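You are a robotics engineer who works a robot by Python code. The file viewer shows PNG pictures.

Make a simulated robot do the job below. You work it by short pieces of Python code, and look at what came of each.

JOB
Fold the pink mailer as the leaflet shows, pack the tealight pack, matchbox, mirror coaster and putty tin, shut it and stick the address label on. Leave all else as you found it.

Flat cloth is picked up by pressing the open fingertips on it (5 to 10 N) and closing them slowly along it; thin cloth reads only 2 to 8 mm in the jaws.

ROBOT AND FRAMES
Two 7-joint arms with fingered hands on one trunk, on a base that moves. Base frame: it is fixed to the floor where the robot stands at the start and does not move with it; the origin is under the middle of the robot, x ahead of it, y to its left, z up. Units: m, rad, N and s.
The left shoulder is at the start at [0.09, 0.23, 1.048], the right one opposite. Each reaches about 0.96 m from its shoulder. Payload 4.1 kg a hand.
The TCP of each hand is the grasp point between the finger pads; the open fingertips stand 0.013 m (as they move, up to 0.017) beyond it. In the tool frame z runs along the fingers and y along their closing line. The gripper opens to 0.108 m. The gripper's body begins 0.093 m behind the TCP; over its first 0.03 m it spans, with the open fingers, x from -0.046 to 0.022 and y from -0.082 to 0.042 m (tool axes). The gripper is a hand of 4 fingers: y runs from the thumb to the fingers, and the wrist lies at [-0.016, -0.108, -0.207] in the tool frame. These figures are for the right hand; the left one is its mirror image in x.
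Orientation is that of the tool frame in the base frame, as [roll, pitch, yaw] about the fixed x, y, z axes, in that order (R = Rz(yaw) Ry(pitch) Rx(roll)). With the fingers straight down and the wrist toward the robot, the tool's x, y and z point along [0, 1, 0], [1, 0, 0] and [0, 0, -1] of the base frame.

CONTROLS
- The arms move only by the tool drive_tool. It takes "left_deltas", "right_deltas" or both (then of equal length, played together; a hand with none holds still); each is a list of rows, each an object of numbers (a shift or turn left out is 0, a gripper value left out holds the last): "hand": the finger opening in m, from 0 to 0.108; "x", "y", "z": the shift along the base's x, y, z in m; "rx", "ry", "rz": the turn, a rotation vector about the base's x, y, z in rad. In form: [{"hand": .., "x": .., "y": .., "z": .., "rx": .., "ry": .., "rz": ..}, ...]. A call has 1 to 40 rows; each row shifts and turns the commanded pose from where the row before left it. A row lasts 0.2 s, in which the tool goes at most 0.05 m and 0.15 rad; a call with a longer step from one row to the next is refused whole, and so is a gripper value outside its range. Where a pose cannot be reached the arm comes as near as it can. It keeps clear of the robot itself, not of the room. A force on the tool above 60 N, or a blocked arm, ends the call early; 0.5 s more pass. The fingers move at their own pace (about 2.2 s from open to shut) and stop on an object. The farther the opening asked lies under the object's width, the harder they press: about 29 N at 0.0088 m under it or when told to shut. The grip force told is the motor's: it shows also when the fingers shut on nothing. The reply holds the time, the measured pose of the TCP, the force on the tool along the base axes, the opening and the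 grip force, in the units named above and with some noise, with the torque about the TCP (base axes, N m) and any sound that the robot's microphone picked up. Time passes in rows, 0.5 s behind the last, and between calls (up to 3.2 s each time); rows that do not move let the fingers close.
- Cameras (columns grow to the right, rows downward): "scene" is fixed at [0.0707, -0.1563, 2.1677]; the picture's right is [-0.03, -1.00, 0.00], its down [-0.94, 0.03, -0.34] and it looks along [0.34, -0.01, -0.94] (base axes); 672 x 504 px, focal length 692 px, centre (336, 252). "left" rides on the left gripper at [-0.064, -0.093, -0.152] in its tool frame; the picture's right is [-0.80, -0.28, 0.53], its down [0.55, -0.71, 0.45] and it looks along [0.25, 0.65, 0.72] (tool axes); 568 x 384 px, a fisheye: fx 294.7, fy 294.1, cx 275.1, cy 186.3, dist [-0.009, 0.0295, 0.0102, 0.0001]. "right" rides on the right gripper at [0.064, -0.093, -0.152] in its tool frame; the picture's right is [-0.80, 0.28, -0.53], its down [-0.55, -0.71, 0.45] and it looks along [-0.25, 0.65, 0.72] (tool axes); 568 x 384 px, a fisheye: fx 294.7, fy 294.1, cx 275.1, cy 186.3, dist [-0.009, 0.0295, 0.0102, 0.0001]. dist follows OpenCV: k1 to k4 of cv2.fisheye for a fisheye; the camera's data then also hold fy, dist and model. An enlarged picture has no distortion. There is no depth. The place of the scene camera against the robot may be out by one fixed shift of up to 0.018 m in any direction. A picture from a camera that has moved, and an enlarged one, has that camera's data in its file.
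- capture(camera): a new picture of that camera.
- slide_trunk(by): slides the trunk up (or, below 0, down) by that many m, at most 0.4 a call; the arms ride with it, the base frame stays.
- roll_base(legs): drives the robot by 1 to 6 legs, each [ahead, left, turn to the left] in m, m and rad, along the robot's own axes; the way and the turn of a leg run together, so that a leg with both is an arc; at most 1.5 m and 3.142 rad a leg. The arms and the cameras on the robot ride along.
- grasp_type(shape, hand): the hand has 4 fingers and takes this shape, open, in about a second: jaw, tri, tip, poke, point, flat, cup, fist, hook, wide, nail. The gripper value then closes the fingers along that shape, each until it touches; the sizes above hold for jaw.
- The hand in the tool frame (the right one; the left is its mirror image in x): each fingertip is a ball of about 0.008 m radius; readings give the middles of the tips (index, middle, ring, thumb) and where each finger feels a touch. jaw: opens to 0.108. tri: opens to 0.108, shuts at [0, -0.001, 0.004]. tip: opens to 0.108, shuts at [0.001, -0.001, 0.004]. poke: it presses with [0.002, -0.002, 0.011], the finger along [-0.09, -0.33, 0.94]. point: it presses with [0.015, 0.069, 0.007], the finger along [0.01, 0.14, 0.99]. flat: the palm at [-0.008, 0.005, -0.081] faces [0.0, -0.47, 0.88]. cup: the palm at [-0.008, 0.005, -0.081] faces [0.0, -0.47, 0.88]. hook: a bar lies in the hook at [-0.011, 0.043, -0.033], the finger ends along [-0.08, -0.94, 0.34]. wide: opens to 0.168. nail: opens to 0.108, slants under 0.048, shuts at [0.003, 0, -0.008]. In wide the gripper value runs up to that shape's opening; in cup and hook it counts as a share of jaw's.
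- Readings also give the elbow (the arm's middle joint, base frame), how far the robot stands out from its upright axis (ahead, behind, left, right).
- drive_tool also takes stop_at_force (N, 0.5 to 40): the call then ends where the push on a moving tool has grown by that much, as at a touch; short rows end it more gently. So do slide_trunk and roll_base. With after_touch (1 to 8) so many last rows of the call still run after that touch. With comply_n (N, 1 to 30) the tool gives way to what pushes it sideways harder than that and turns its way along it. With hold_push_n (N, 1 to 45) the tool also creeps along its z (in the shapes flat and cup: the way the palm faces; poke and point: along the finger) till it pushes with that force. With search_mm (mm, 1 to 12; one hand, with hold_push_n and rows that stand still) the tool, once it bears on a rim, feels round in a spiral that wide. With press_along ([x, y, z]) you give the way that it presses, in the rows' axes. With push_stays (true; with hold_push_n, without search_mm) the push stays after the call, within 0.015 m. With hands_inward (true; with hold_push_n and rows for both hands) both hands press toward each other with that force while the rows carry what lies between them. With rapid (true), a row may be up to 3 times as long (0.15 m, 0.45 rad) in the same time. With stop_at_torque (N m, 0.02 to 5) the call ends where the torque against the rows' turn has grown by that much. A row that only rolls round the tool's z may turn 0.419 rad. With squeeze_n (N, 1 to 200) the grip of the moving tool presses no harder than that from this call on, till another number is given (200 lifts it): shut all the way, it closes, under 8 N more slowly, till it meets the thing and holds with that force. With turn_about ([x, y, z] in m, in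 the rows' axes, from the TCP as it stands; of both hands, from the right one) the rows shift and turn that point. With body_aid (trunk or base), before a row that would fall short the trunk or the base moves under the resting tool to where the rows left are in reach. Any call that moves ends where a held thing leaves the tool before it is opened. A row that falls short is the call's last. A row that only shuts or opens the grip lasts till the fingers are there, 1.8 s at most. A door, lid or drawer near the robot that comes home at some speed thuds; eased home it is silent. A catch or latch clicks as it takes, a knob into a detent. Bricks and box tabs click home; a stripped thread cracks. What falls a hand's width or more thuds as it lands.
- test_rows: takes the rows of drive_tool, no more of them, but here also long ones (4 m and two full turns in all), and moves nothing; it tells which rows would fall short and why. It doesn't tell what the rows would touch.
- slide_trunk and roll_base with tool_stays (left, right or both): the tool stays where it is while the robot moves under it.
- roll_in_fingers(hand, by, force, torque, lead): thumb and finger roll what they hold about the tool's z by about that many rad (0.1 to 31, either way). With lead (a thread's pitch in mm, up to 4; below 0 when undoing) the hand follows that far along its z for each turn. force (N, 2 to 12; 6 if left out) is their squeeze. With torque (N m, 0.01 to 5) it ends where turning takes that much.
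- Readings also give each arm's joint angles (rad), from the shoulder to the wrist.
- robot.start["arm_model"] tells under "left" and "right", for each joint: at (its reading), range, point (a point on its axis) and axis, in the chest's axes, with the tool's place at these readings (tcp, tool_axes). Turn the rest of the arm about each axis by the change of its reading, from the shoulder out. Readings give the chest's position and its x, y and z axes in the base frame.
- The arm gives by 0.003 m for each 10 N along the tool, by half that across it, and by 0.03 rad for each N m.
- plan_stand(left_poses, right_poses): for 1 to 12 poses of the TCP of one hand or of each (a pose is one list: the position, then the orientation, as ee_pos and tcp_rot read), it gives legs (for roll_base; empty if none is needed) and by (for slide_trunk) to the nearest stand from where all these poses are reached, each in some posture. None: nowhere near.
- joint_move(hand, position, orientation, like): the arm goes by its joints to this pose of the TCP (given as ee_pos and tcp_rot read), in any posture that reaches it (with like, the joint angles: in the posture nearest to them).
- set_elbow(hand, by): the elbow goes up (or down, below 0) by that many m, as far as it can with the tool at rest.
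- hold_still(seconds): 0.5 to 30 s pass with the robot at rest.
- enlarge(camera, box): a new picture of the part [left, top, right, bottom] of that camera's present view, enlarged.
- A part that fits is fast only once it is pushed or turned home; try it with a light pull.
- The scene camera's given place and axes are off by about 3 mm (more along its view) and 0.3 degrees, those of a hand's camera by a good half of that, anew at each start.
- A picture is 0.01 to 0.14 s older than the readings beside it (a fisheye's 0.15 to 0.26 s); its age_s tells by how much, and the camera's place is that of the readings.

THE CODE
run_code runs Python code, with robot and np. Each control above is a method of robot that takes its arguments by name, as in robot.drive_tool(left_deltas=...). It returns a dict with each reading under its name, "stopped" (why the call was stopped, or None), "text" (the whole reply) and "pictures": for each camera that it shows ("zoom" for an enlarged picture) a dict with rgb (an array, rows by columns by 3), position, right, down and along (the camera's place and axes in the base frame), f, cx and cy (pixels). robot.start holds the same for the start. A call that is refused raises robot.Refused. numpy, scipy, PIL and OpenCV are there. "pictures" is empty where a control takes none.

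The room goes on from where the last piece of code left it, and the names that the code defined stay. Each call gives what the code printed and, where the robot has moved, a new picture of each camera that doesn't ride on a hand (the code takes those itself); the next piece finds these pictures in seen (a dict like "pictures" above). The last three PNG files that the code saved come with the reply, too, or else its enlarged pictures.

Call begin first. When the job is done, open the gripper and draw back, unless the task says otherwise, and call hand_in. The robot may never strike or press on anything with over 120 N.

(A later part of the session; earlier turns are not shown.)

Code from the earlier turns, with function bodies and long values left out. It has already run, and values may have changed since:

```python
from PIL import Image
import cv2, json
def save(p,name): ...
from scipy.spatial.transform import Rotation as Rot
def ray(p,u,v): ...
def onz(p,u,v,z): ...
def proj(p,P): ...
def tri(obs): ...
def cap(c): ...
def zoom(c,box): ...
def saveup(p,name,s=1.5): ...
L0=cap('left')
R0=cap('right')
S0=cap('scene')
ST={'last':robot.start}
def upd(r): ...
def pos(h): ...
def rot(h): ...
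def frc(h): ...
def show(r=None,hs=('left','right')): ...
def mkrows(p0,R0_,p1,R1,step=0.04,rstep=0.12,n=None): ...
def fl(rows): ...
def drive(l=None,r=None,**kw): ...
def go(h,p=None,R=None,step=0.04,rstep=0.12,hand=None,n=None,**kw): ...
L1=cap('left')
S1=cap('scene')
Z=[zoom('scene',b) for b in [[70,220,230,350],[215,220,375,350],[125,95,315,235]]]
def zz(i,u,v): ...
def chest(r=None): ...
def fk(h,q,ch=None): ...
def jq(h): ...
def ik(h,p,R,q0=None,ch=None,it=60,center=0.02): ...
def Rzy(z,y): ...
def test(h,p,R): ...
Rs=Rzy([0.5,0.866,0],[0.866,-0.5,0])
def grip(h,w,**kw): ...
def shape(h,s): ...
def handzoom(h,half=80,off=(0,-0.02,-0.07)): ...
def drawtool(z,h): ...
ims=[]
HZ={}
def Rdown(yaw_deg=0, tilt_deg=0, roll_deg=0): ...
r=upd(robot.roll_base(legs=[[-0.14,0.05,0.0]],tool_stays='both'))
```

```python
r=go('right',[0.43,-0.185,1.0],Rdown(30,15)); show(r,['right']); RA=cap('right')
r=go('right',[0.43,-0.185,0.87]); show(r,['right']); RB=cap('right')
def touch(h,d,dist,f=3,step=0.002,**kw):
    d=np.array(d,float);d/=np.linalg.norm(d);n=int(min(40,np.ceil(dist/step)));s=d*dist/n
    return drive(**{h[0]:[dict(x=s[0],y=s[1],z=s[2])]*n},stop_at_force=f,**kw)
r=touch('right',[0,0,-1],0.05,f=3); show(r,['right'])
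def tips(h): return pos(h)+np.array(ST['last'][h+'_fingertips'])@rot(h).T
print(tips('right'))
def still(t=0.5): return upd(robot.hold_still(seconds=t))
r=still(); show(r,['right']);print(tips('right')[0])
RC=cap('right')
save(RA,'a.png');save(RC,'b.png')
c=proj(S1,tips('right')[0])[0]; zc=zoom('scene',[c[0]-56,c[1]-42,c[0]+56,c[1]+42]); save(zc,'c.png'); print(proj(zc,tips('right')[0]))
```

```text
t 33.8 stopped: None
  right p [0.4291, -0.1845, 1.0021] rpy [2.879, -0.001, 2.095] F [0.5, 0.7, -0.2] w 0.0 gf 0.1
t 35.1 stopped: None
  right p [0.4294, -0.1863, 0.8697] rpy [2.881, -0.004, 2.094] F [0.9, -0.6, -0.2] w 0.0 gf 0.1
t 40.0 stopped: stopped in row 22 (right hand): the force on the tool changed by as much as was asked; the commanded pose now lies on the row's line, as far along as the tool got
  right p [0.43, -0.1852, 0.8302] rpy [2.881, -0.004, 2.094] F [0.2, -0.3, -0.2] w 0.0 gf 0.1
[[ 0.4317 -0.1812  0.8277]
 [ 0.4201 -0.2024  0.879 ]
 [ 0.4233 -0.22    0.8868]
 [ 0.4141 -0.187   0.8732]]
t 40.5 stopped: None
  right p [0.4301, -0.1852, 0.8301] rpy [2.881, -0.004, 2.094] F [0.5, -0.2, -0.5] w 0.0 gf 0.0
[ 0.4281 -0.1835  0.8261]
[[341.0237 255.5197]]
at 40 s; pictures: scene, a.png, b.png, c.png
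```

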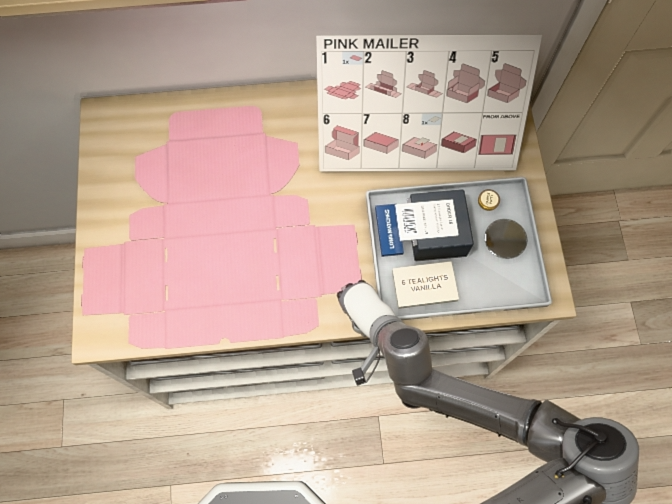

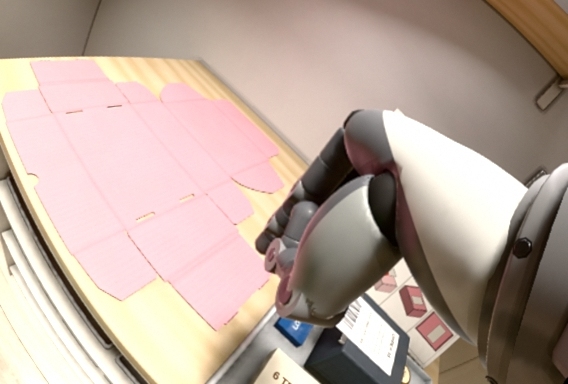

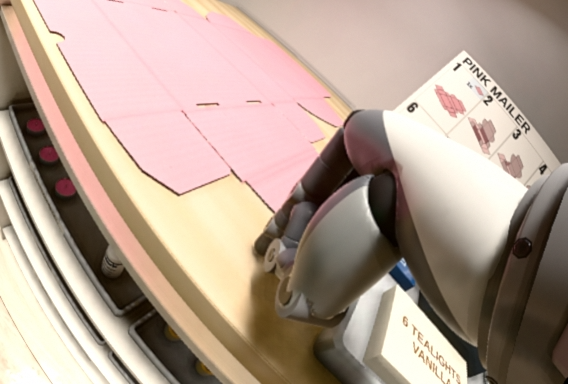

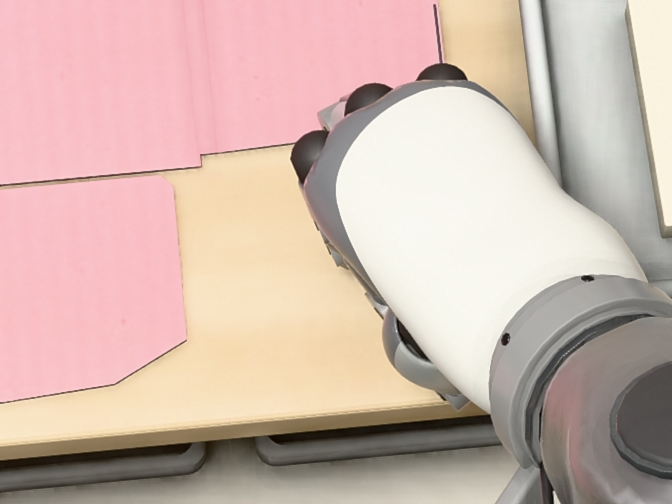

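```python
for i,b in enumerate([[110,110,270,230],[220,30,380,150],[10,0,170,120]]):
    z=zoom('right',b); saveup(z,f'z{i}.png',1.5)
print(RC['position'])
r=touch('right',[0,0,-1],0.006,f=2,step=0.0005); show(r,['right']); print(r['text'])
```

```text
[ 0.2846 -0.1914  0.9551]
t 41.8 stopped: stopped in row 4 (right hand): the force on the tool changed by as much as was asked; the commanded pose now lies on the row's line, as far along as the tool got
  right p [0.4299, -0.1852, 0.8301] rpy [2.881, -0.004, 2.094] F [0.1, 0.3, -0.2] w 0.0 gf 0.1
time_s: 41.8
left_ee_pos: [0.4218, 0.4712, 1.1315]
left_tcp_rot: [-3.139, 0.002, 1.57]
left_contact_force: [-0.2, 0.3, -0.2]
left_wrist_torque: [-0.02, 0.0, -0.03]
left_grip_width: 0.1076
left_finger_force: 0.0
left_shape: jaw
left_fingertips: [[-0.0087, 0.061, 0.0031], [0.0103, 0.062, 0.0038], [0.0282, 0.0618, 0.0001], [0.0071, -0.0615, 0.0019]]
left_joint angles: [1.408, 1.765, -1.143, 1.805, -1.504, 1.131, -2.7]
left_elbow: [0.0221, 0.6433, 1.2969]
right_ee_pos: [0.4299, -0.1852, 0.8301]
right_tcp_rot: [2.881, -0.004, 2.094]
right_contact_force: [0.1, 0.3, -0.2]
right_wrist_torque: [0.02, -0.01, 0.04]
right_grip_width: 0.0
right_finger_force: 0.1
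right_shape: poke
right_fingertips: [[0.0026, -0.0002, 0.003], [-0.0098, -0.004, -0.0516], [-0.0266, -0.0078, -0.0608], [0.0052, -0.0047, -0.0436]]
right_joint angles: [0.805, 1.342, -1.433, 2.155, 0.0, -0.517, 1.419]
right_elbow: [0.1099, -0.533, 1.1202]
right joints allow a turn about the tool's z of: [2.094, -5.411]
trunk travel left (down, up): [-0.672, 0.268]
robot x, y, heading: [-0.1362, 0.0472, -0.002]
stands out: [0.644, 0.289, 0.67, 0.659]
chest position: [-0.1376, 0.0503, 1.1655]
chest axes: [[1.0, 0.0006, -0.0031], [-0.0006, 1.0, -0.0003], [0.0031, 0.0003, 1.0]]
stopped in row 4 (right hand): the force on the tool changed by as much as was asked; the commanded pose now lies on the row's line, as far along as the tool got
at 42 s; pictures: scene, z0.png, z1.png, z2.png
```

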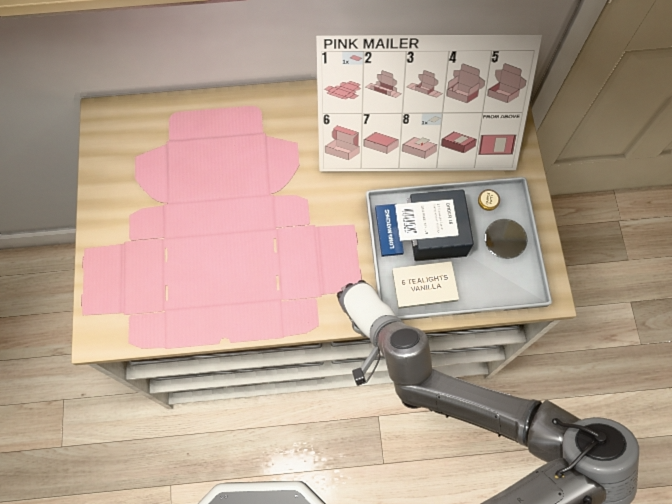

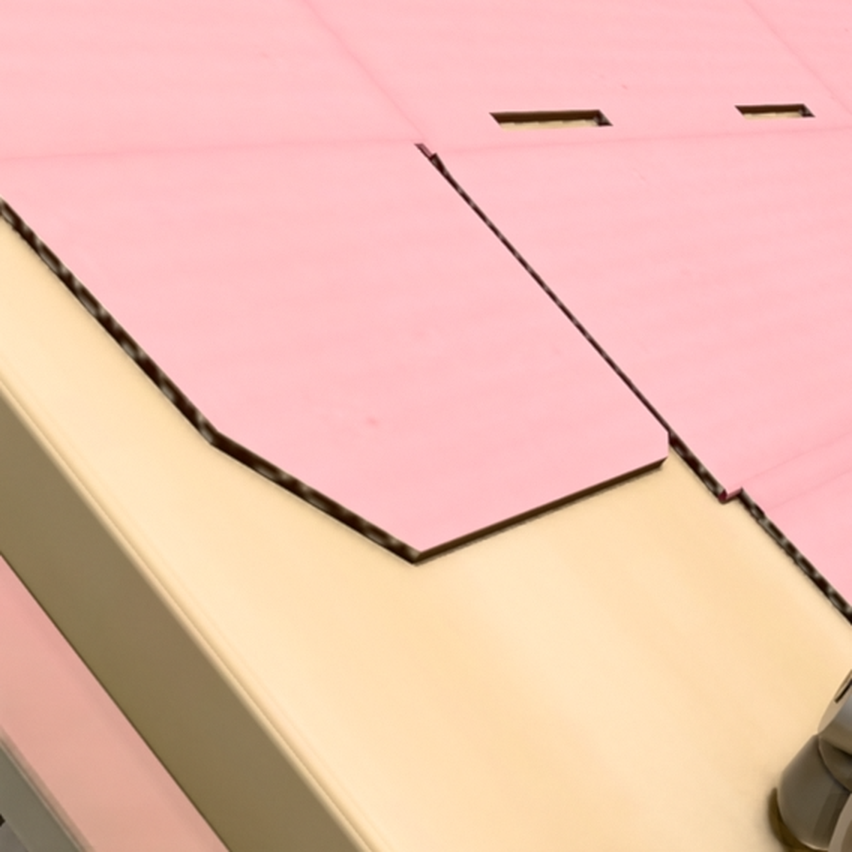

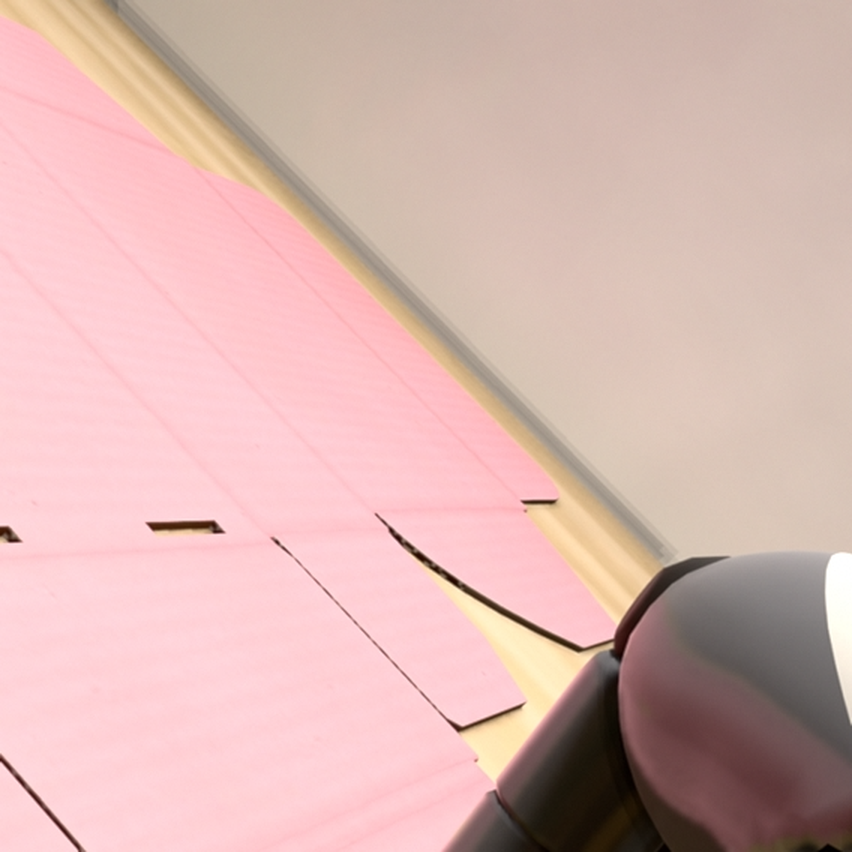

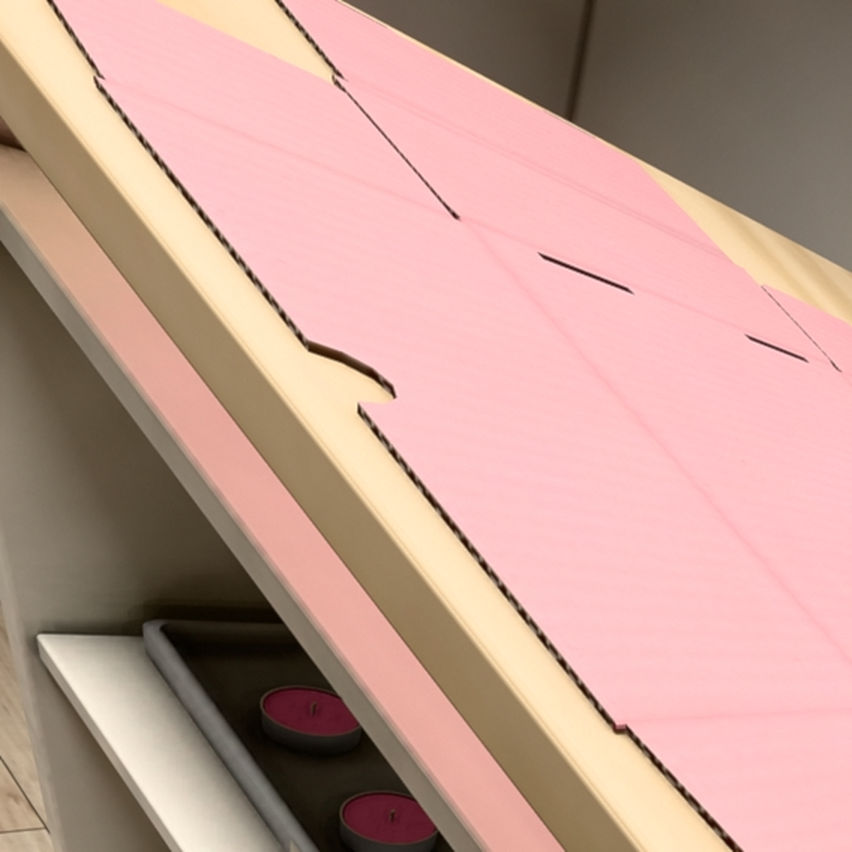

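```python
ZT=0.818; ZB=0.820
r=go('right',[0.40,-0.25,0.98]); show(r,['right'])
BOX={'c':np.array([0.5266,0.0661,ZB]),'yaw':np.radians(3.85)}
def RB_(): return Rot.from_euler('z',BOX['yaw']).as_matrix()
def W(u,v=None,w=None):
    p=np.array(u,float) if v is None else np.array([u,v,w],float)
    return p@RB_().T+BOX['c']
def toB(P): return (np.array(P)-BOX['c'])@RB_()
more={'earFL a':zz(0,593,535),'earFL b':zz(0,380,565),'earFL c':zz(0,455,747),'earFL d':zz(0,593,744),
'earBR a':zz(2,801,711),'earBR b':zz(2,981,686),'earBR c':zz(2,970,561),'earBR d':zz(2,908,539),'earBR e':zz(2,787,541),
'wingR a':zz(2,768,532),'wingR b':zz(2,797,526),'wingR c':zz(2,824,511),'wingR d':zz(2,850,489),'wingR e':zz(2,889,437),'wingR f':zz(2,747,223),
'tuck a':zz(2,732,209),'tuck b':zz(2,724,97),'tuck c':zz(2,680,64),'tab a':zz(0,113,217),'tab b':zz(0,111,281),'Rstrip':zz(1,673,434)}
for k,v in {**pts_,**more}.items() if 'pts_' in globals() else more.items(): print(k,toB(onz(*v,ZB))[:2])
for k,v in {'LBslot':zz(0,598,204),'RFslot':zz(1,403,365),'base LB':zz(0,582,110),'base LF':zz(0,585,527),'base RB':zz(1,400,51),'base RF':zz(1,428,464),
  'front L':zz(0,594,749),'front R':zz(1,438,686),'Lwall B':zz(0,357,127),'Lwall F':zz(0,353,552),'Lin B':zz(0,124,166),'Lin F':zz(0,112,554),
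  'Lstrip F':zz(0,338,542),'Rwall B':zz(1,620,30),'Rwall F':zz(1,658,447),'Rin B':zz(1,850,28),'Rin F':zz(1,891,405),'earFL':zz(0,380,718),'earFR':zz(1,644,614),
  'back L':zz(2,207,588),'back R':zz(2,786,537),'lid L':zz(2,222,253),'lid R':zz(2,746,209),'tuck mid':zz(2,480,80),'wingL1':zz(2,55,333),'wingL2':zz(2,54,452),'wingR1':zz(2,916,261),'wingR2':zz(2,925,378)}.items(): print(k,toB(onz(*v,ZB))[:2])
# hand camera versus scene camera on the same points
print('RA',[toB(onz(RA,u,v,ZB)) for u,v in [(121,300),(217,331),(186,197),(145,216),(73,111),(114,106)]])
print('RC',[toB(onz(RC,u,v,ZB)) for u,v in [(179,194),(207,103),(254,100)]])
print('L1',[toB(onz(L1,u,v,ZB)) for u,v in [(351,281),(377,323),(464,199),(496,236)]])
```

```text
t 43.2 stopped: None
  right p [0.4006, -0.2521, 0.9801] rpy [2.879, -0.004, 2.094] F [0.6, -1.3, -0.4] w 0.0 gf 0.1
earFL a [-0.0807  0.1162]
earFL b [-0.0845  0.1893]
earFL c [-0.1506  0.1635]
earFL d [-0.1539  0.1169]
earBR a [ 0.0802 -0.1166]
earBR b [ 0.0842 -0.1883]
earBR c [ 0.1385 -0.1883]
earBR d [ 0.1505 -0.1642]
earBR e [ 0.1542 -0.1158]
wingR a [ 0.1589 -0.1084]
wingR b [ 0.1604 -0.1202]
wingR c [ 0.166  -0.1314]
wingR d [ 0.1748 -0.1425]
wingR e [ 0.1965 -0.1599]
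wingR f [ 0.3002 -0.1083]
tuck a [ 0.3073 -0.1025]
tuck b [ 0.361  -0.1023]
tuck c [ 0.3787 -0.0847]
tab a [0.052  0.2846]
tab b [0.028  0.2846]
Rstrip [-0.0744 -0.2041]
LBslot [0.0408 0.1132]
RFslot [-0.0405 -0.1122]
base LB [0.0772 0.1185]
base LF [-0.0776  0.1189]
base RB [ 0.0778 -0.1188]
base RF [-0.0772 -0.1185]
front L [-0.1557  0.1166]
front R [-0.1558 -0.1166]
Lwall B [0.0782 0.1987]
Lwall F [-0.079   0.1986]
Lin B [0.0711 0.2812]
Lin F [-0.0719  0.2812]
Lstrip F [-0.0749  0.2037]
Rwall B [ 0.0785 -0.1984]
Rwall F [-0.0786 -0.1985]
Rin B [ 0.0715 -0.2811]
Rin F [-0.071  -0.2808]
earFL [-0.1382  0.1889]
earFR [-0.1374 -0.1886]
back L [0.1553 0.1165]
back R [ 0.156  -0.1155]
lid L [0.3065 0.1089]
lid R [ 0.3068 -0.1083]
tuck mid [ 0.3788 -0.0003]
wingL1 [0.2757 0.1775]
wingL2 [0.2215 0.1777]
wingR1 [ 0.2758 -0.1769]
wingR2 [ 0.2217 -0.1765]
RA [array([-0.1431, -0.1889,  0.    ]), array([-0.0733, -0.2808,  0.    ]), array([ 0.0287, -0.1112,  0.    ]), array([-0.0507, -0.1131,  0.    ]), array([-0.061 ,  0.0982,  0.    ]), array([0.0172, 0.0983, 0.    ])]
RC [array([-0.1358, -0.1784,  0.    ]), array([-0.0334, -0.0961,  0.    ]), array([ 0.0559, -0.0952,  0.    ])]
L1 [array([0.0368, 0.1216, 0.    ]), array([-0.0471,  0.1178,  0.    ]), array([ 0.035 , -0.1082,  0.    ]), array([-0.0458, -0.108 ,  0.    ])]
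at 43 s; pictures: scene
```

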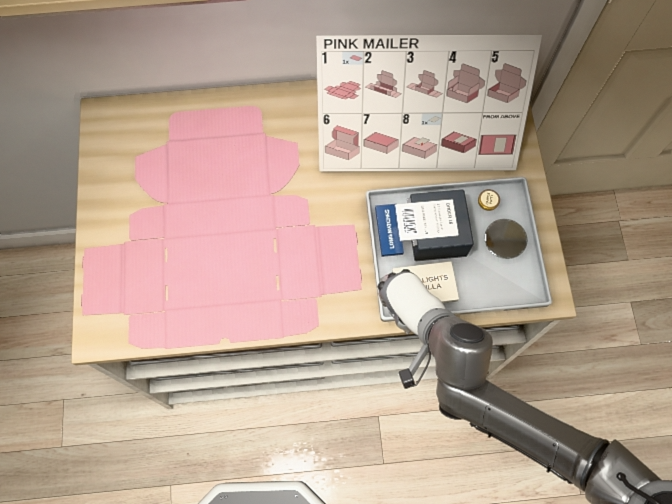

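```python
def mir(P,su=1,sv=1): return [(su*a,sv*b) for a,b in P]
PAN={}
def addp(n,par,poly,hp=None,ax=None): PAN[n]=dict(par=par,poly=np.array([(a,b,0) for a,b in poly]),hp=None if hp is None else np.array([hp[0],hp[1],0.]),ax=None if ax is None else np.array([ax[0],ax[1],0.]))
U0,V0,HH=0.0775,0.1187,0.0783
addp('base',None,[(-U0,-V0),(U0,-V0),(U0,V0),(-U0,V0)])
fw=[(U0,-0.1164),(U0+HH,-0.1164),(U0+HH,0.1164),(U0,0.1164)]
addp('F','base',mir(fw,-1),(-U0,0),(0,1)); addp('B','base',fw,(U0,0),(0,-1))
ear=[(0.0805,0.1164),(0.0805,0.185),(0.0845,0.1888),(0.138,0.1888),(0.1505,0.164),(0.154,0.1164)]
for s,sv in (('L',1),('R',-1)):
    addp('eF'+s,'F',mir(ear,-1,sv),(0,sv*0.1164),(sv,0)); addp('eB'+s,'B',mir(ear,1,sv),(0,sv*0.1164),(sv,0))
    addp('o'+s,'base',mir([(-0.0785,V0),(0.0785,V0),(0.0785,0.1985),(-0.0785,0.1985)],1,sv),(0,sv*V0),(sv,0))
    addp('s'+s,'o'+s,mir([(-0.0747,0.1985),(0.0747,0.1985),(0.0747,0.204),(-0.0747,0.204)],1,sv),(0,sv*0.1985),(sv,0))
    addp('i'+s,'s'+s,mir([(-0.0747,0.204),(0.0747,0.204),(0.0713,0.281),(0.054,0.281),(0.052,0.2846),(0.028,0.2846),(0.026,0.281),(-0.026,0.281),(-0.028,0.2846),(-0.052,0.2846),(-0.054,0.281),(-0.0713,0.281)],1,sv),(0,sv*0.204),(sv,0))
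addp('lid','B',[(0.1558,-0.1086),(0.3067,-0.1086),(0.3067,0.1086),(0.1558,0.1086)],(0.1558,0),(0,-1))
wing=[(0.1589,0.1086),(0.1604,0.1202),(0.166,0.1314),(0.1748,0.1425),(0.1965,0.1599),(0.2216,0.177),(0.2758,0.177),(0.3002,0.1086)]
for s,sv in (('L',1),('R',-1)): addp('w'+s,'lid',mir(wing,1,sv),(0,sv*0.1086),(sv,0))
tk=[(0.3067,0.1025),(0.361,0.1025),(0.3735,0.0973),(0.3787,0.0847)]
addp('T','lid',tk+mir(tk[::-1],1,-1),(0.3067,0),(0,-1))
ANG={k:0. for k in PAN}
def ptf(n,A=None):
    A=A or ANG; p=PAN[n]
    if p['par'] is None: return np.eye(3),np.zeros(3)
    R,t=ptf(p['par'],A); Ri=Rot.from_rotvec(p['ax']*np.radians(A[n])).as_matrix()
    return R@Ri,R@(p['hp']-Ri@p['hp'])+t
def ppt(n,P,A=None):
    R,t=ptf(n,A); return W(np.array(P,float)@R.T+t)
def ppoly(n,A=None): return ppt(n,PAN[n]['poly'],A)
def dens(P,step=0.006):
    out=[]
    for a,b in zip(P,np.roll(P,-1,0)):
        k=max(1,int(np.linalg.norm(b-a)/step)); out+= [a+(b-a)*i/k for i in range(k)]
    return np.array(out)
def overlay(p,name=None,s=1.5,A=None,extra=None,only=None):
    im=cv2.resize(np.asarray(p['rgb']).astype(np.uint8),None,fx=s,fy=s,interpolation=cv2.INTER_CUBIC)
    for n in (only or PAN):
        P=dens(ppoly(n,A)); 
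        if ((P-p['position'])@p['along']).min()<0.01: continue
        q=(proj(p,P)+0.5)*s-0.5
        cv2.polylines(im,[np.round(q*8).astype(np.int32)],True,(0,70,255),1,cv2.LINE_AA,3)
    if extra is not None:
        for q in (proj(p,extra)+0.5)*s-0.5: cv2.circle(im,(int(q[0]),int(q[1])),3,(0,200,0),-1)
    if name: Image.fromarray(im).save(name)
    return im
from scipy.optimize import least_squares
from scipy import ndimage as ndi
def pinkness(p):
    a=np.asarray(p['rgb']).astype(float); return (a[...,2]-a[...,1])/(a.sum(2)+30)*3
def outline_pts():
    # outer boundary samples of the flat blank with outward normals
    im=np.zeros((1300,1300),np.uint8)
    for n in PAN: cv2.fillPoly(im,[np.round((PAN[n]['poly'][:,:2]+[0.2,0.32])*2000).astype(np.int32)],1)
    im=cv2.morphologyEx(im,cv2.MORPH_CLOSE,np.ones((11,11),np.uint8))
    c=max(cv2.findContours(im,cv2.RETR_EXTERNAL,cv2.CHAIN_APPROX_NONE)[0],key=len)[:,0]/2000-[0.2,0.32]
    t=np.roll(c,-6,0)-np.roll(c,6,0); t/=np.linalg.norm(t,axis=1)[:,None]; nrm=np.stack([-t[:,1],t[:,0]],1)
    if (nrm*(c-c.mean(0))).sum()<0: nrm=-nrm
    return np.c_[c,np.zeros(len(c))][::12],np.c_[nrm,np.zeros(len(c))][::12]
OP,ON=outline_pts()
def edgeobs(p,Pw,Nw,rng=12):
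    k=ndi.gaussian_filter(pinkness(p),0.6); q=proj(p,Pw); n=proj(p,Pw+0.002*Nw)-q; n/=np.linalg.norm(n,axis=1)[:,None]
    H,Wd=k.shape; out=[]; s=np.arange(-rng,rng+.01,0.25)
    for i in range(len(q)):
        if not(rng+2<q[i,0]<Wd-rng-2 and rng+2<q[i,1]<H-rng-2): continue
        v=ndi.map_coordinates(k,[q[i,1]+s*n[i,1],q[i,0]+s*n[i,0]],order=1); g=-np.gradient(v); j=np.argmax(ndi.uniform_filter1d(g,5))
        if 10<j<len(s)-11 and v[j-10]-v[j+10]>0.09 and v[j+10]<-0.08 and v[j-10]>-0.04: out.append((i,q[i]+s[j]*n[i],n[i]))
    return out
still(0.6); RD=cap('right'); LD=cap('left')
overlay(RD,'a.png',2); overlay(LD,'b.png',2)
print([len(edgeobs(p,W(OP),ON@RB_().T)) for p in (S1,RD,LD,RC,L1,L0)])
```

```text
[346, 352, 241, 151, 252, 172]
at 44 s; pictures: scene, a.png, b.png
```

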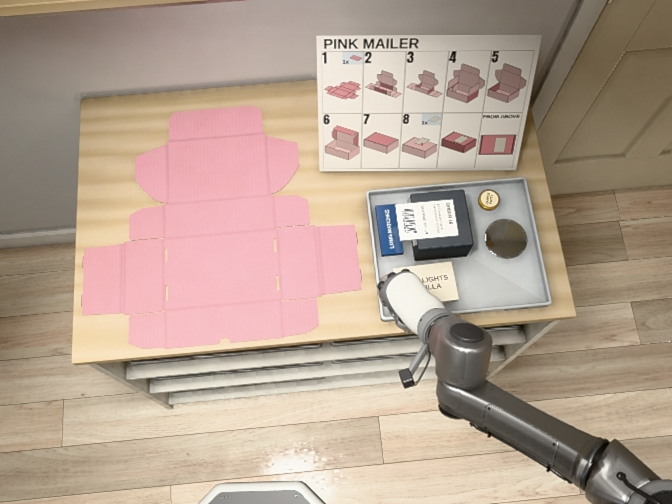

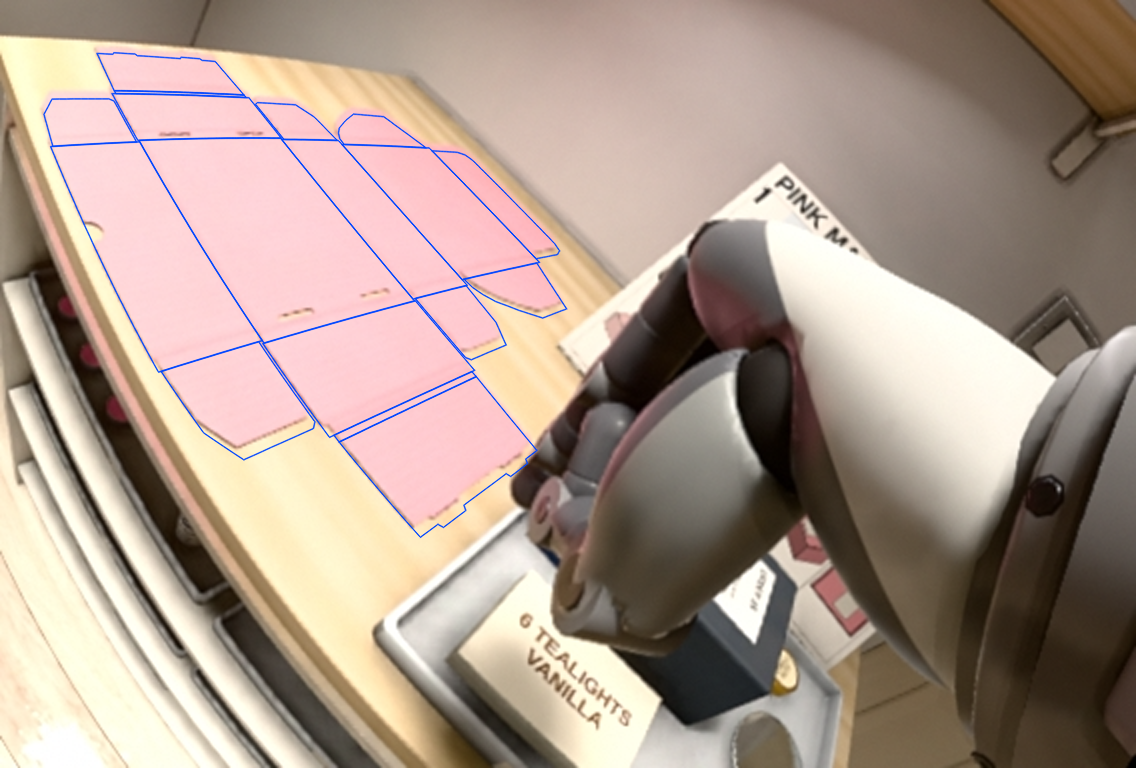

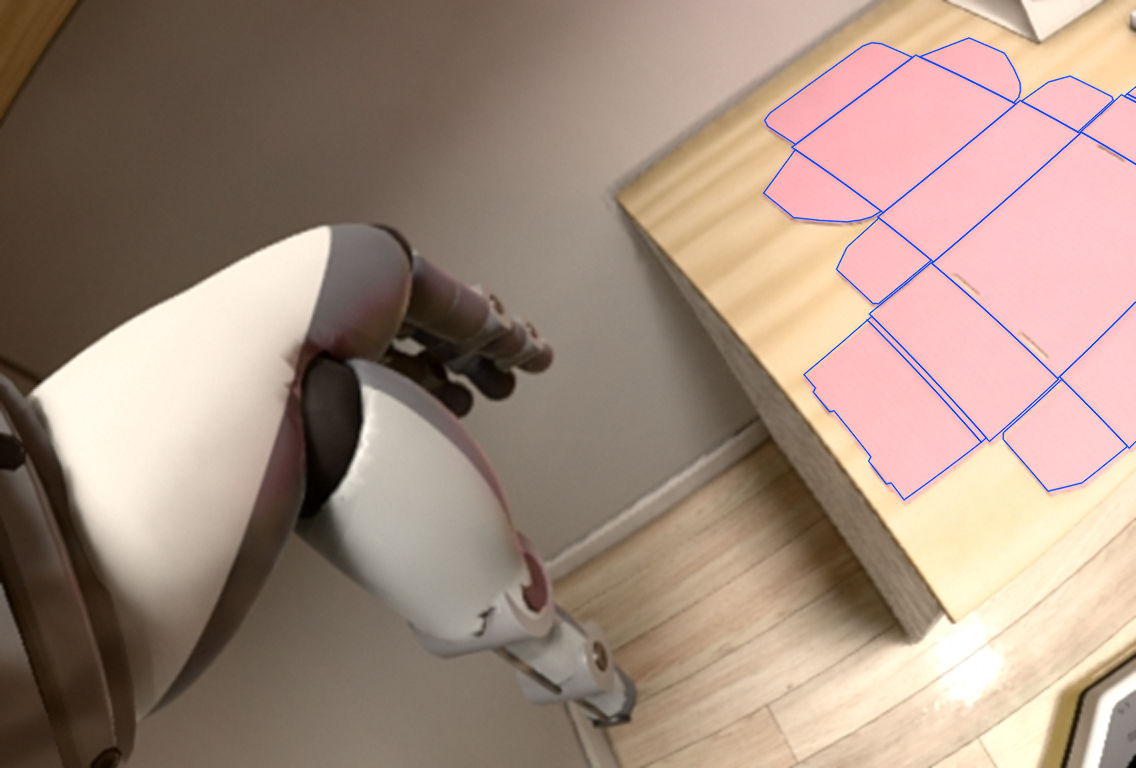

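```python
VIEWS=[('right',RD),('right',RC),('left',LD),('left',L0)]
def look(h):
    still(0.5); p=cap(h); VIEWS.append((h,p)); return p
for p,R in [([0.48,-0.12,0.98],Rdown(0,-5)),([0.60,-0.06,0.98],Rdown(60,0)),([0.52,0.0,1.0],Rdown(90,-10))]:
    r=go('right',p,R); show(r,['right']); look('right')
r=go('right',[0.42,-0.30,1.03],Rdown(30,15)); show(r,['right'])
for p,R in [([0.48,0.30,1.0],Rdown(-30,10)),([0.50,0.22,0.96],Rdown(0,-5)),([0.60,0.18,0.98],Rdown(-60,0)),([0.53,0.10,0.98],Rdown(-86,0))]:
    r=go('left',p,R); show(r,['left']); look('left')
print(jq('left'),jq('right'))
Image.fromarray(np.vstack([np.hstack([overlay(v[1],s=1) for v in VIEWS[4+i:7+i]]) for i in (0,4)])).save('a.png')
```

```text
t 46.1 stopped: None
  right p [0.481, -0.1162, 0.9782] rpy [-3.056, 0.007, 1.582] F [0.5, 0.4, -0.1] w 0.0 gf 0.1
t 49.2 stopped: None
  right p [0.5989, -0.0619, 0.9817] rpy [-3.137, -0.005, 2.607] F [0.0, 0.1, 0.0] w 0.0 gf 0.0
t 51.2 stopped: None
  right p [0.5192, -0.0004, 0.9979] rpy [-2.975, 0.0, -3.139] F [-0.7, -0.3, -0.3] w 0.0 gf 0.1
t 54.2 stopped: None
  right p [0.4188, -0.3, 1.0309] rpy [2.88, 0.001, 2.094] F [-0.2, -0.6, 0.0] w 0.0 gf 0.0
t 56.1 stopped: None
  left p [0.4784, 0.3016, 1.0004] rpy [2.967, 0.001, 1.049] F [0.3, -0.6, -1.3] w 0.1076 gf 0.0
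t 58.5 stopped: None
  left p [0.502, 0.2173, 0.9609] rpy [-3.056, -0.007, 1.572] F [0.3, -0.4, -0.6] w 0.1076 gf 0.0
t 60.6 stopped: None
  left p [0.5602, 0.1968, 0.972] rpy [-3.108, 0.009, 0.962] F [-0.8, -0.2, -0.3] w 0.1076 gf 0.0
  > left hand out of reach, approached as far as the arm can: row 6 (row 6: joint 7 at its end (1 is at the shoulder); short by 0.009 m and 0.087 rad)
t 62.0 stopped: None
  left p [0.5596, 0.1979, 0.9712] rpy [-3.108, 0.009, 0.962] F [0.6, -0.1, -0.7] w 0.1076 gf 0.1
  > left hand out of reach, approached as far as the arm can: row 1 (row 1: joint 7 at its end (1 is at the shoulder); short by 0.012 m and 0.105 rad)
[ 1.367  1.005 -1.241  1.456 -1.6    0.934 -2.993] [ 1.182  1.84  -1.36   2.346  1.127 -0.394  0.639]
at 63 s; pictures: scene, a.png
```

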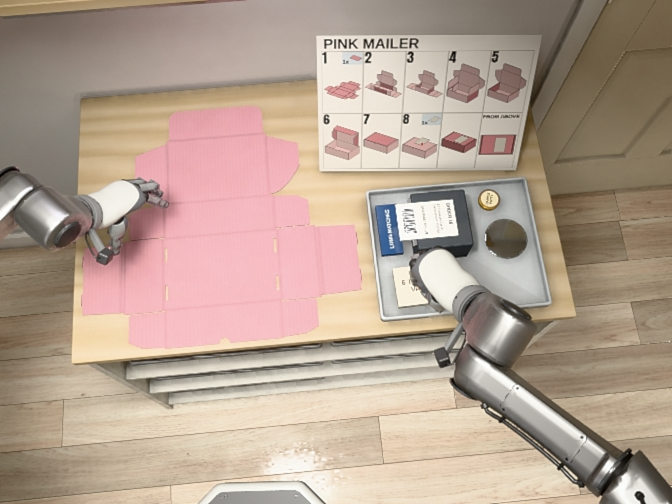

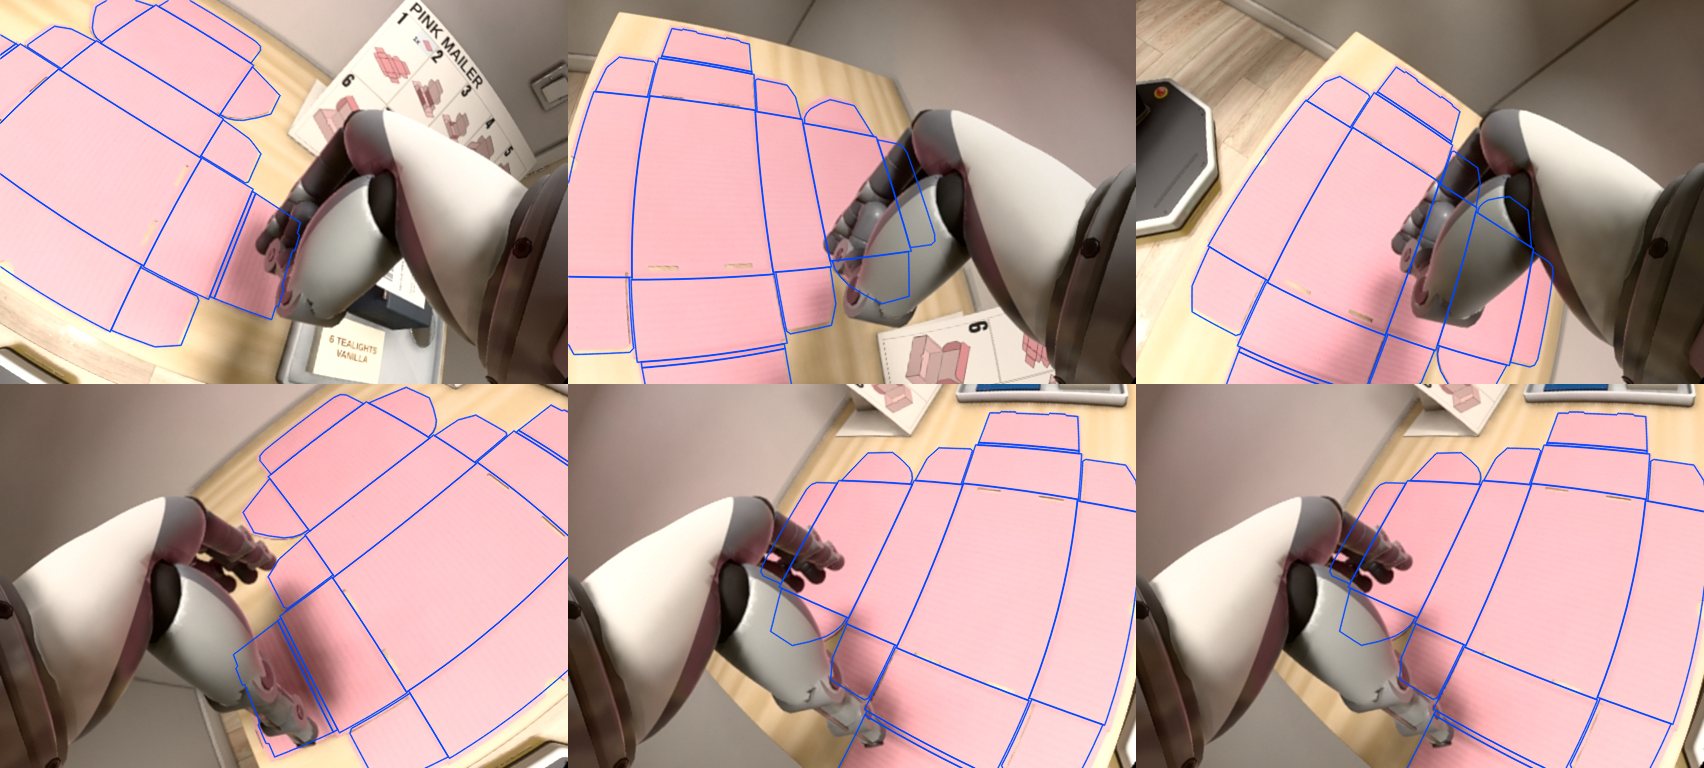

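```python
def adj(p,dt,dr,local=True):
    q=dict(p); C=np.stack([p['right'],p['down'],p['along']],1)
    q['position']=np.array(p['position'])+(C@dt if local else dt)
    C2=C@Rot.from_rotvec(dr).as_matrix() if local else Rot.from_rotvec(dr).as_matrix()@C
    q['right'],q['down'],q['along']=C2.T; return q
allv=VIEWS+[('scene',S1)]+[('scene',z) for z in Z]
def unpack(x):
    return dict(right=(x[5:8],x[8:11]),left=(x[11:14],x[14:17]),scene=(x[17:20],x[20:23]))
def wpts(x,P):
    return (P*x[4])@Rot.from_euler('z',x[3]).as_matrix().T+x[:3]
x=np.r_[BOX['c'],BOX['yaw'],1.0,np.zeros(18)]
for rnd in range(3):
    cal=unpack(x); obs=[]
    for h,p in allv:
        o=edgeobs(adj(p,*cal[h],local=h!='scene'),wpts(x,OP),ON@RB_().T,rng=12 if rnd==0 else 7)
        obs.append((np.array([a[0] for a in o]),np.array([a[1] for a in o]),np.array([a[2] for a in o])))
    def res(x,det=False):
        cal=unpack(x); out=[]
        for (h,p),(I,Q,N) in zip(allv,obs):
            if len(I)==0: continue
            e=((proj(adj(p,*cal[h],local=h!='scene'),wpts(x,OP[I]))-Q)*N).sum(1)
            out.append(e*(0.25 if p['f']<1000 else 0.1))
        if det: return [(len(e),round(float(np.median(np.abs(e)))*4,2)) for e in out]
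        return np.r_[np.concatenate(out),x[5:8]/0.0015,x[8:11]/0.003,x[11:14]/0.0015,x[14:17]/0.003,x[17:20]/0.01,x[20:23]/0.005,(x[2]-0.820)/0.002]
    x=least_squares(res,x,loss='soft_l1',f_scale=0.4,x_scale=0.01).x
    print(x[:5],unpack(x)); print(res(x,True))
XC=x.copy()
```

```text
[0.5233 0.0691 0.8268 0.0698 0.993 ] {'right': (array([ 0.0005, -0.0011, -0.0002]), array([-0.0027, -0.0007, -0.0063])), 'left': (array([-0.0002, -0.0009,  0.0021]), array([ 0.0018,  0.0009, -0.0008])), 'scene': (array([-0.    ,  0.0034, -0.0037]), array([0.    , 0.0002, 0.0012]))}
[(352, 1.03), (151, 4.01), (241, 0.31), (172, 0.62), (189, 0.6), (196, 1.17), (207, 0.6), (333, 0.66), (204, 0.59), (180, 0.33), (178, 0.57), (346, 0.33), (86, 0.16), (101, 0.13), (167, 0.26)]
[0.5234 0.0693 0.8236 0.0672 0.9935] {'right': (array([0.0002, 0.0017, 0.0011]), array([ 0.0002, -0.0005,  0.0016])), 'left': (array([ 0.0006, -0.0001,  0.0048]), array([0.0021, 0.0027, 0.0011])), 'scene': (array([-0.0002,  0.0039, -0.006 ]), array([ 0.0005,  0.0006, -0.001 ]))}
[(345, 0.44), (166, 0.72), (245, 0.22), (173, 0.39), (194, 0.39), (205, 0.46), (205, 0.22), (332, 0.45), (221, 0.62), (179, 0.28), (180, 0.56), (350, 0.27), (93, 0.19), (102, 0.14), (166, 0.26)]
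[0.5233 0.0694 0.8249 0.0675 0.9929] {'right': (array([0.0009, 0.0005, 0.0008]), array([-0.0022, -0.0013, -0.0001])), 'left': (array([ 0.0002, -0.0004,  0.004 ]), array([0.0023, 0.0025, 0.0009])), 'scene': (array([-0.    ,  0.004 , -0.0056]), array([ 0.0005,  0.0005, -0.0008]))}
[(355, 0.43), (175, 1.4), (247, 0.24), (173, 0.39), (196, 0.35), (207, 0.57), (209, 0.21), (334, 0.51), (221, 0.52), (179, 0.28), (179, 0.52), (350, 0.25), (93, 0.2), (102, 0.15), (166, 0.2)]
at 63 s; pictures: none, as the robot has not moved
```

```python
def res2(x):
    r_=res(x); r_[-1]=(x[2]-0.8225)/0.0002; return r_
x=least_squares(res2,XC,loss='soft_l1',f_scale=0.4,x_scale=0.01).x
print(x[:5],unpack(x)); print(res(x,True))
CAL=unpack(x); SC=x[4]
BOX['c']=x[:3].copy(); BOX['yaw']=x[3]; ZB=x[2]; ZT=ZB-0.002
for n in PAN:
    PAN[n]['poly']=PAN[n]['poly']*SC
    if PAN[n]['hp'] is not None: PAN[n]['hp']=PAN[n]['hp']*SC
OP=OP*SC; U0*=SC;V0*=SC;HH*=SC
def cap(c): return adj(robot.capture(camera=c)['pictures'][c],*CAL[c],local=c!='scene')
def zoom(c,box):
    z=robot.enlarge(camera=c,box=[int(b) for b in box])['pictures']['zoom']
    return adj(z,*CAL[c],local=c!='scene')
SN=adj(S1,*CAL['scene'],local=False)
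# other wrist branch for the left arm
q=jq('left'); q0=q.copy(); q0[4]+=np.pi; q0[5]*=-1; q0[6]+=np.pi
qq,ep,er=ik('left',np.array([0.48,0.30,1.08]),Rdown(-40,0),q0); print(qq,ep,er,fk('left',qq)[2][3])
print(jq('right'))
```

```text
[0.5234 0.0692 0.8226 0.0677 0.9922] {'right': (array([-0.0003,  0.0018,  0.0026]), array([-0.0017, -0.0014, -0.0002])), 'left': (array([0.0012, 0.0002, 0.0059]), array([0.0014, 0.0033, 0.0009])), 'scene': (array([ 0.0003,  0.004 , -0.0088]), array([ 0.0004,  0.0005, -0.0006]))}
[(355, 0.5), (175, 1.43), (247, 0.24), (173, 0.4), (196, 0.46), (207, 0.56), (209, 0.23), (334, 0.43), (221, 0.49), (179, 0.28), (179, 0.5), (350, 0.25), (93, 0.2), (102, 0.15), (166, 0.2)]
[ 1.367   1.3974 -1.1017  2.0808  1.5841 -1.0031  0.3585] 1.3682916325960237e-08 5.505784143924647e-08 [0.1501 0.6075 1.2511]
[ 1.182  1.84  -1.36   2.346  1.127 -0.394  0.639]
at 63 s; pictures: none, as the robot has not moved
```

```python
r=go('left',[0.48,0.33,1.15],Rdown(-20,10)); show(r,['left'])
def jmove(h,p,R,like=None):
    kw={} if like is None else {'like':[float(a) for a in like]}
    return upd(robot.joint_move(hand=h,position=[float(a) for a in p],orientation=[float(a) for a in Rot.from_matrix(R).as_euler('xyz')],**kw))
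r=jmove('left',[0.48,0.30,1.10],Rdown(-40,0),qq); show(r,['left']); print(jq('left'),r['left_elbow'])
```

```text
t 64.2 stopped: None
  left p [0.479, 0.331, 1.1499] rpy [2.964, 0.005, 1.223] F [-0.7, -0.6, 0.2] w 0.1076 gf 0.1
t 68.8 stopped: None
  left p [0.4796, 0.2997, 1.0997] rpy [3.142, 0.0, 0.876] F [0.9, -0.3, 0.1] w 0.1076 gf 0.1
[ 1.346  1.398 -1.021  2.077  1.607 -1.059  0.354] [0.1477, 0.6071, 1.2508]
at 69 s; pictures: scene
```

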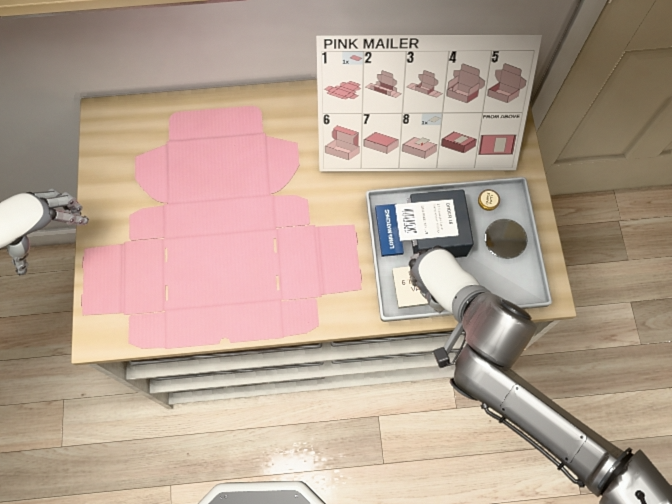

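```python
RDc=adj(RD,*CAL['right']); R0c=adj(R0,*CAL['right']); L0c=adj(L0,*CAL['left']); S0c=adj(S0,*CAL['scene'],local=False)
print('tray',[onz(SN,u,v,0.835) for u,v in [(368,191),(526,179),(551,304),(383,319)]])
print('disp top',tri([(S0c,473,244),(R0c,150,136)]),tri([(S0c,466,190),(R0c,190,87)]),tri([(S0c,415,249),(R0c,84,90)]))
print('leaflet',onz(SN,320,171,ZT),onz(SN,519,169,ZT),tri([(S0c,317,36),(L0c,273,42)]),tri([(S0c,317,36),(RDc,390,82)]))
print('table',[onz(SN,u,v,ZT) for u,v in [(72,362),(577,317),(80,97)]])
def chain(a,b,L,bulge):
    d=np.linalg.norm(b-a); e=(b-a)/d; n=bulge-e*(bulge@e); n/=np.linalg.norm(n)
    best=None
    for th in np.linspace(0,1.9,39):
        an=np.array([0,-th,-1.8*th]); pts=np.cumsum(np.stack([L*np.cos(an),L*np.sin(an)],1),0); er=abs(np.linalg.norm(pts[-1])-d)
        if best is None or er<best[0]: best=(er,pts)
    pts=best[1]; ph=-np.arctan2(pts[-1,1],pts[-1,0]); c,s=np.cos(ph),np.sin(ph); pts=pts@np.array([[c,s],[-s,c]])*d/np.linalg.norm(pts[-1])
    return [a]+[a+p[0]*e+p[1]*n for p in pts]
def handmodel(h,tp=None):
    tp=np.array(ST['last'][h+'_fingertips'] if tp is None else tp,float).copy()
    if h=='left': tp[:,0]*=-1
    S=[];names=[]
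    def seg(a,b,r0,r1,nm):
        k=max(2,int(np.linalg.norm(b-a)/0.007)+1)
        for t in np.linspace(0,1,k): S.append(np.r_[a+(b-a)*t,r0+(r1-r0)*t]); names.append(nm)
    for i,m in enumerate([(0.012,0.034,-0.088),(-0.012,0.034,-0.090),(-0.036,0.031,-0.093)]):
        m=np.array(m); e=tp[i]-m; c=chain(m,tp[i],np.array([0.05,0.028,0.019]),np.array([0,e[2],-e[1]]))
        for j in range(3): seg(c[j],c[j+1],[0.010,0.009,0.0085][j],[0.009,0.0085,0.008][j],['idx','mid','ring'][i]+str(j))
        seg(m,np.array([-0.016+(m[0]+0.012)*0.6,-0.05,-0.135]),0.014,0.02,'palm')
    m=np.array([0.008,-0.028,-0.11]); e=tp[3]-m; c=chain(m,tp[3],np.array([0.056,0.04,0.026]),np.array([0,-e[2],e[1]]))
    for j in range(3): seg(c[j],c[j+1],[0.017,0.010,0.009][j],[0.013,0.009,0.008][j],'th'+str(j))
    seg(np.array([-0.016,-0.072,-0.16]),np.array([-0.016,-0.108,-0.207]),0.04,0.05,'wrist')
    seg(np.array([0.02,-0.085,-0.165]),np.array([0.066,-0.097,-0.16]),0.012,0.022,'cam')
    S=np.array(S)
    if h=='left': S[:,0]*=-1
    return S,np.array(names)
def polydist(P2,poly):
    a=poly[:,:2]; b=np.roll(a,-1,0); d=b-a
    t=np.clip(((P2[:,None]-a)*d).sum(2)/(d*d).sum(1),0,1); dist=np.linalg.norm(P2[:,None]-(a+t[...,None]*d),axis=2).min(1)
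    ins=(((a[:,1]>P2[:,None,1])!=(b[:,1]>P2[:,None,1]))&(P2[:,None,0]<d[:,0]*(P2[:,None,1]-a[:,1])/np.where(d[:,1]==0,1e-12,d[:,1])+a[:,0])).sum(1)%2==1
    return np.where(ins,0,dist)
def boxd(P,c,half,yaw,R=None):
    R=Rot.from_euler('z',yaw).as_matrix() if R is None else R
    q=np.abs((P-c)@R)-half; return np.linalg.norm(np.maximum(q,0),axis=1)+np.minimum(q.max(1),0)
```

```text
tray [array([ 0.6824, -0.2356,  0.835 ]), array([ 0.701 , -0.5705,  0.835 ]), array([ 0.4272, -0.587 ,  0.835 ]), array([ 0.4058, -0.2532,  0.835 ])]
disp top (array([ 0.5357, -0.4312,  0.892 ]), [0.0013796929007357306, 0.0013796929007355893]) (array([ 0.6489, -0.4258,  0.8964]), [0.0027099996886172355, 0.0027099996886173427]) (array([ 0.5309, -0.3189,  0.8934]), [0.0017887148103940165, 0.0017887148103941485])
leaflet [ 0.7389 -0.1356  0.8206] [ 0.732  -0.5628  0.8206] (array([ 0.8842, -0.1399,  1.0864]), [0.0011293756535592093, 0.001129375653559206]) (array([ 0.8869, -0.1386,  1.083 ]), [0.00011879186473851569, 0.00011879186473852403])
table [array([0.3402, 0.3542, 0.8206]), array([ 0.403 , -0.6399,  0.8206]), array([0.9372, 0.3971, 0.8206])]
at 69 s; pictures: none, as the robot has not moved
```

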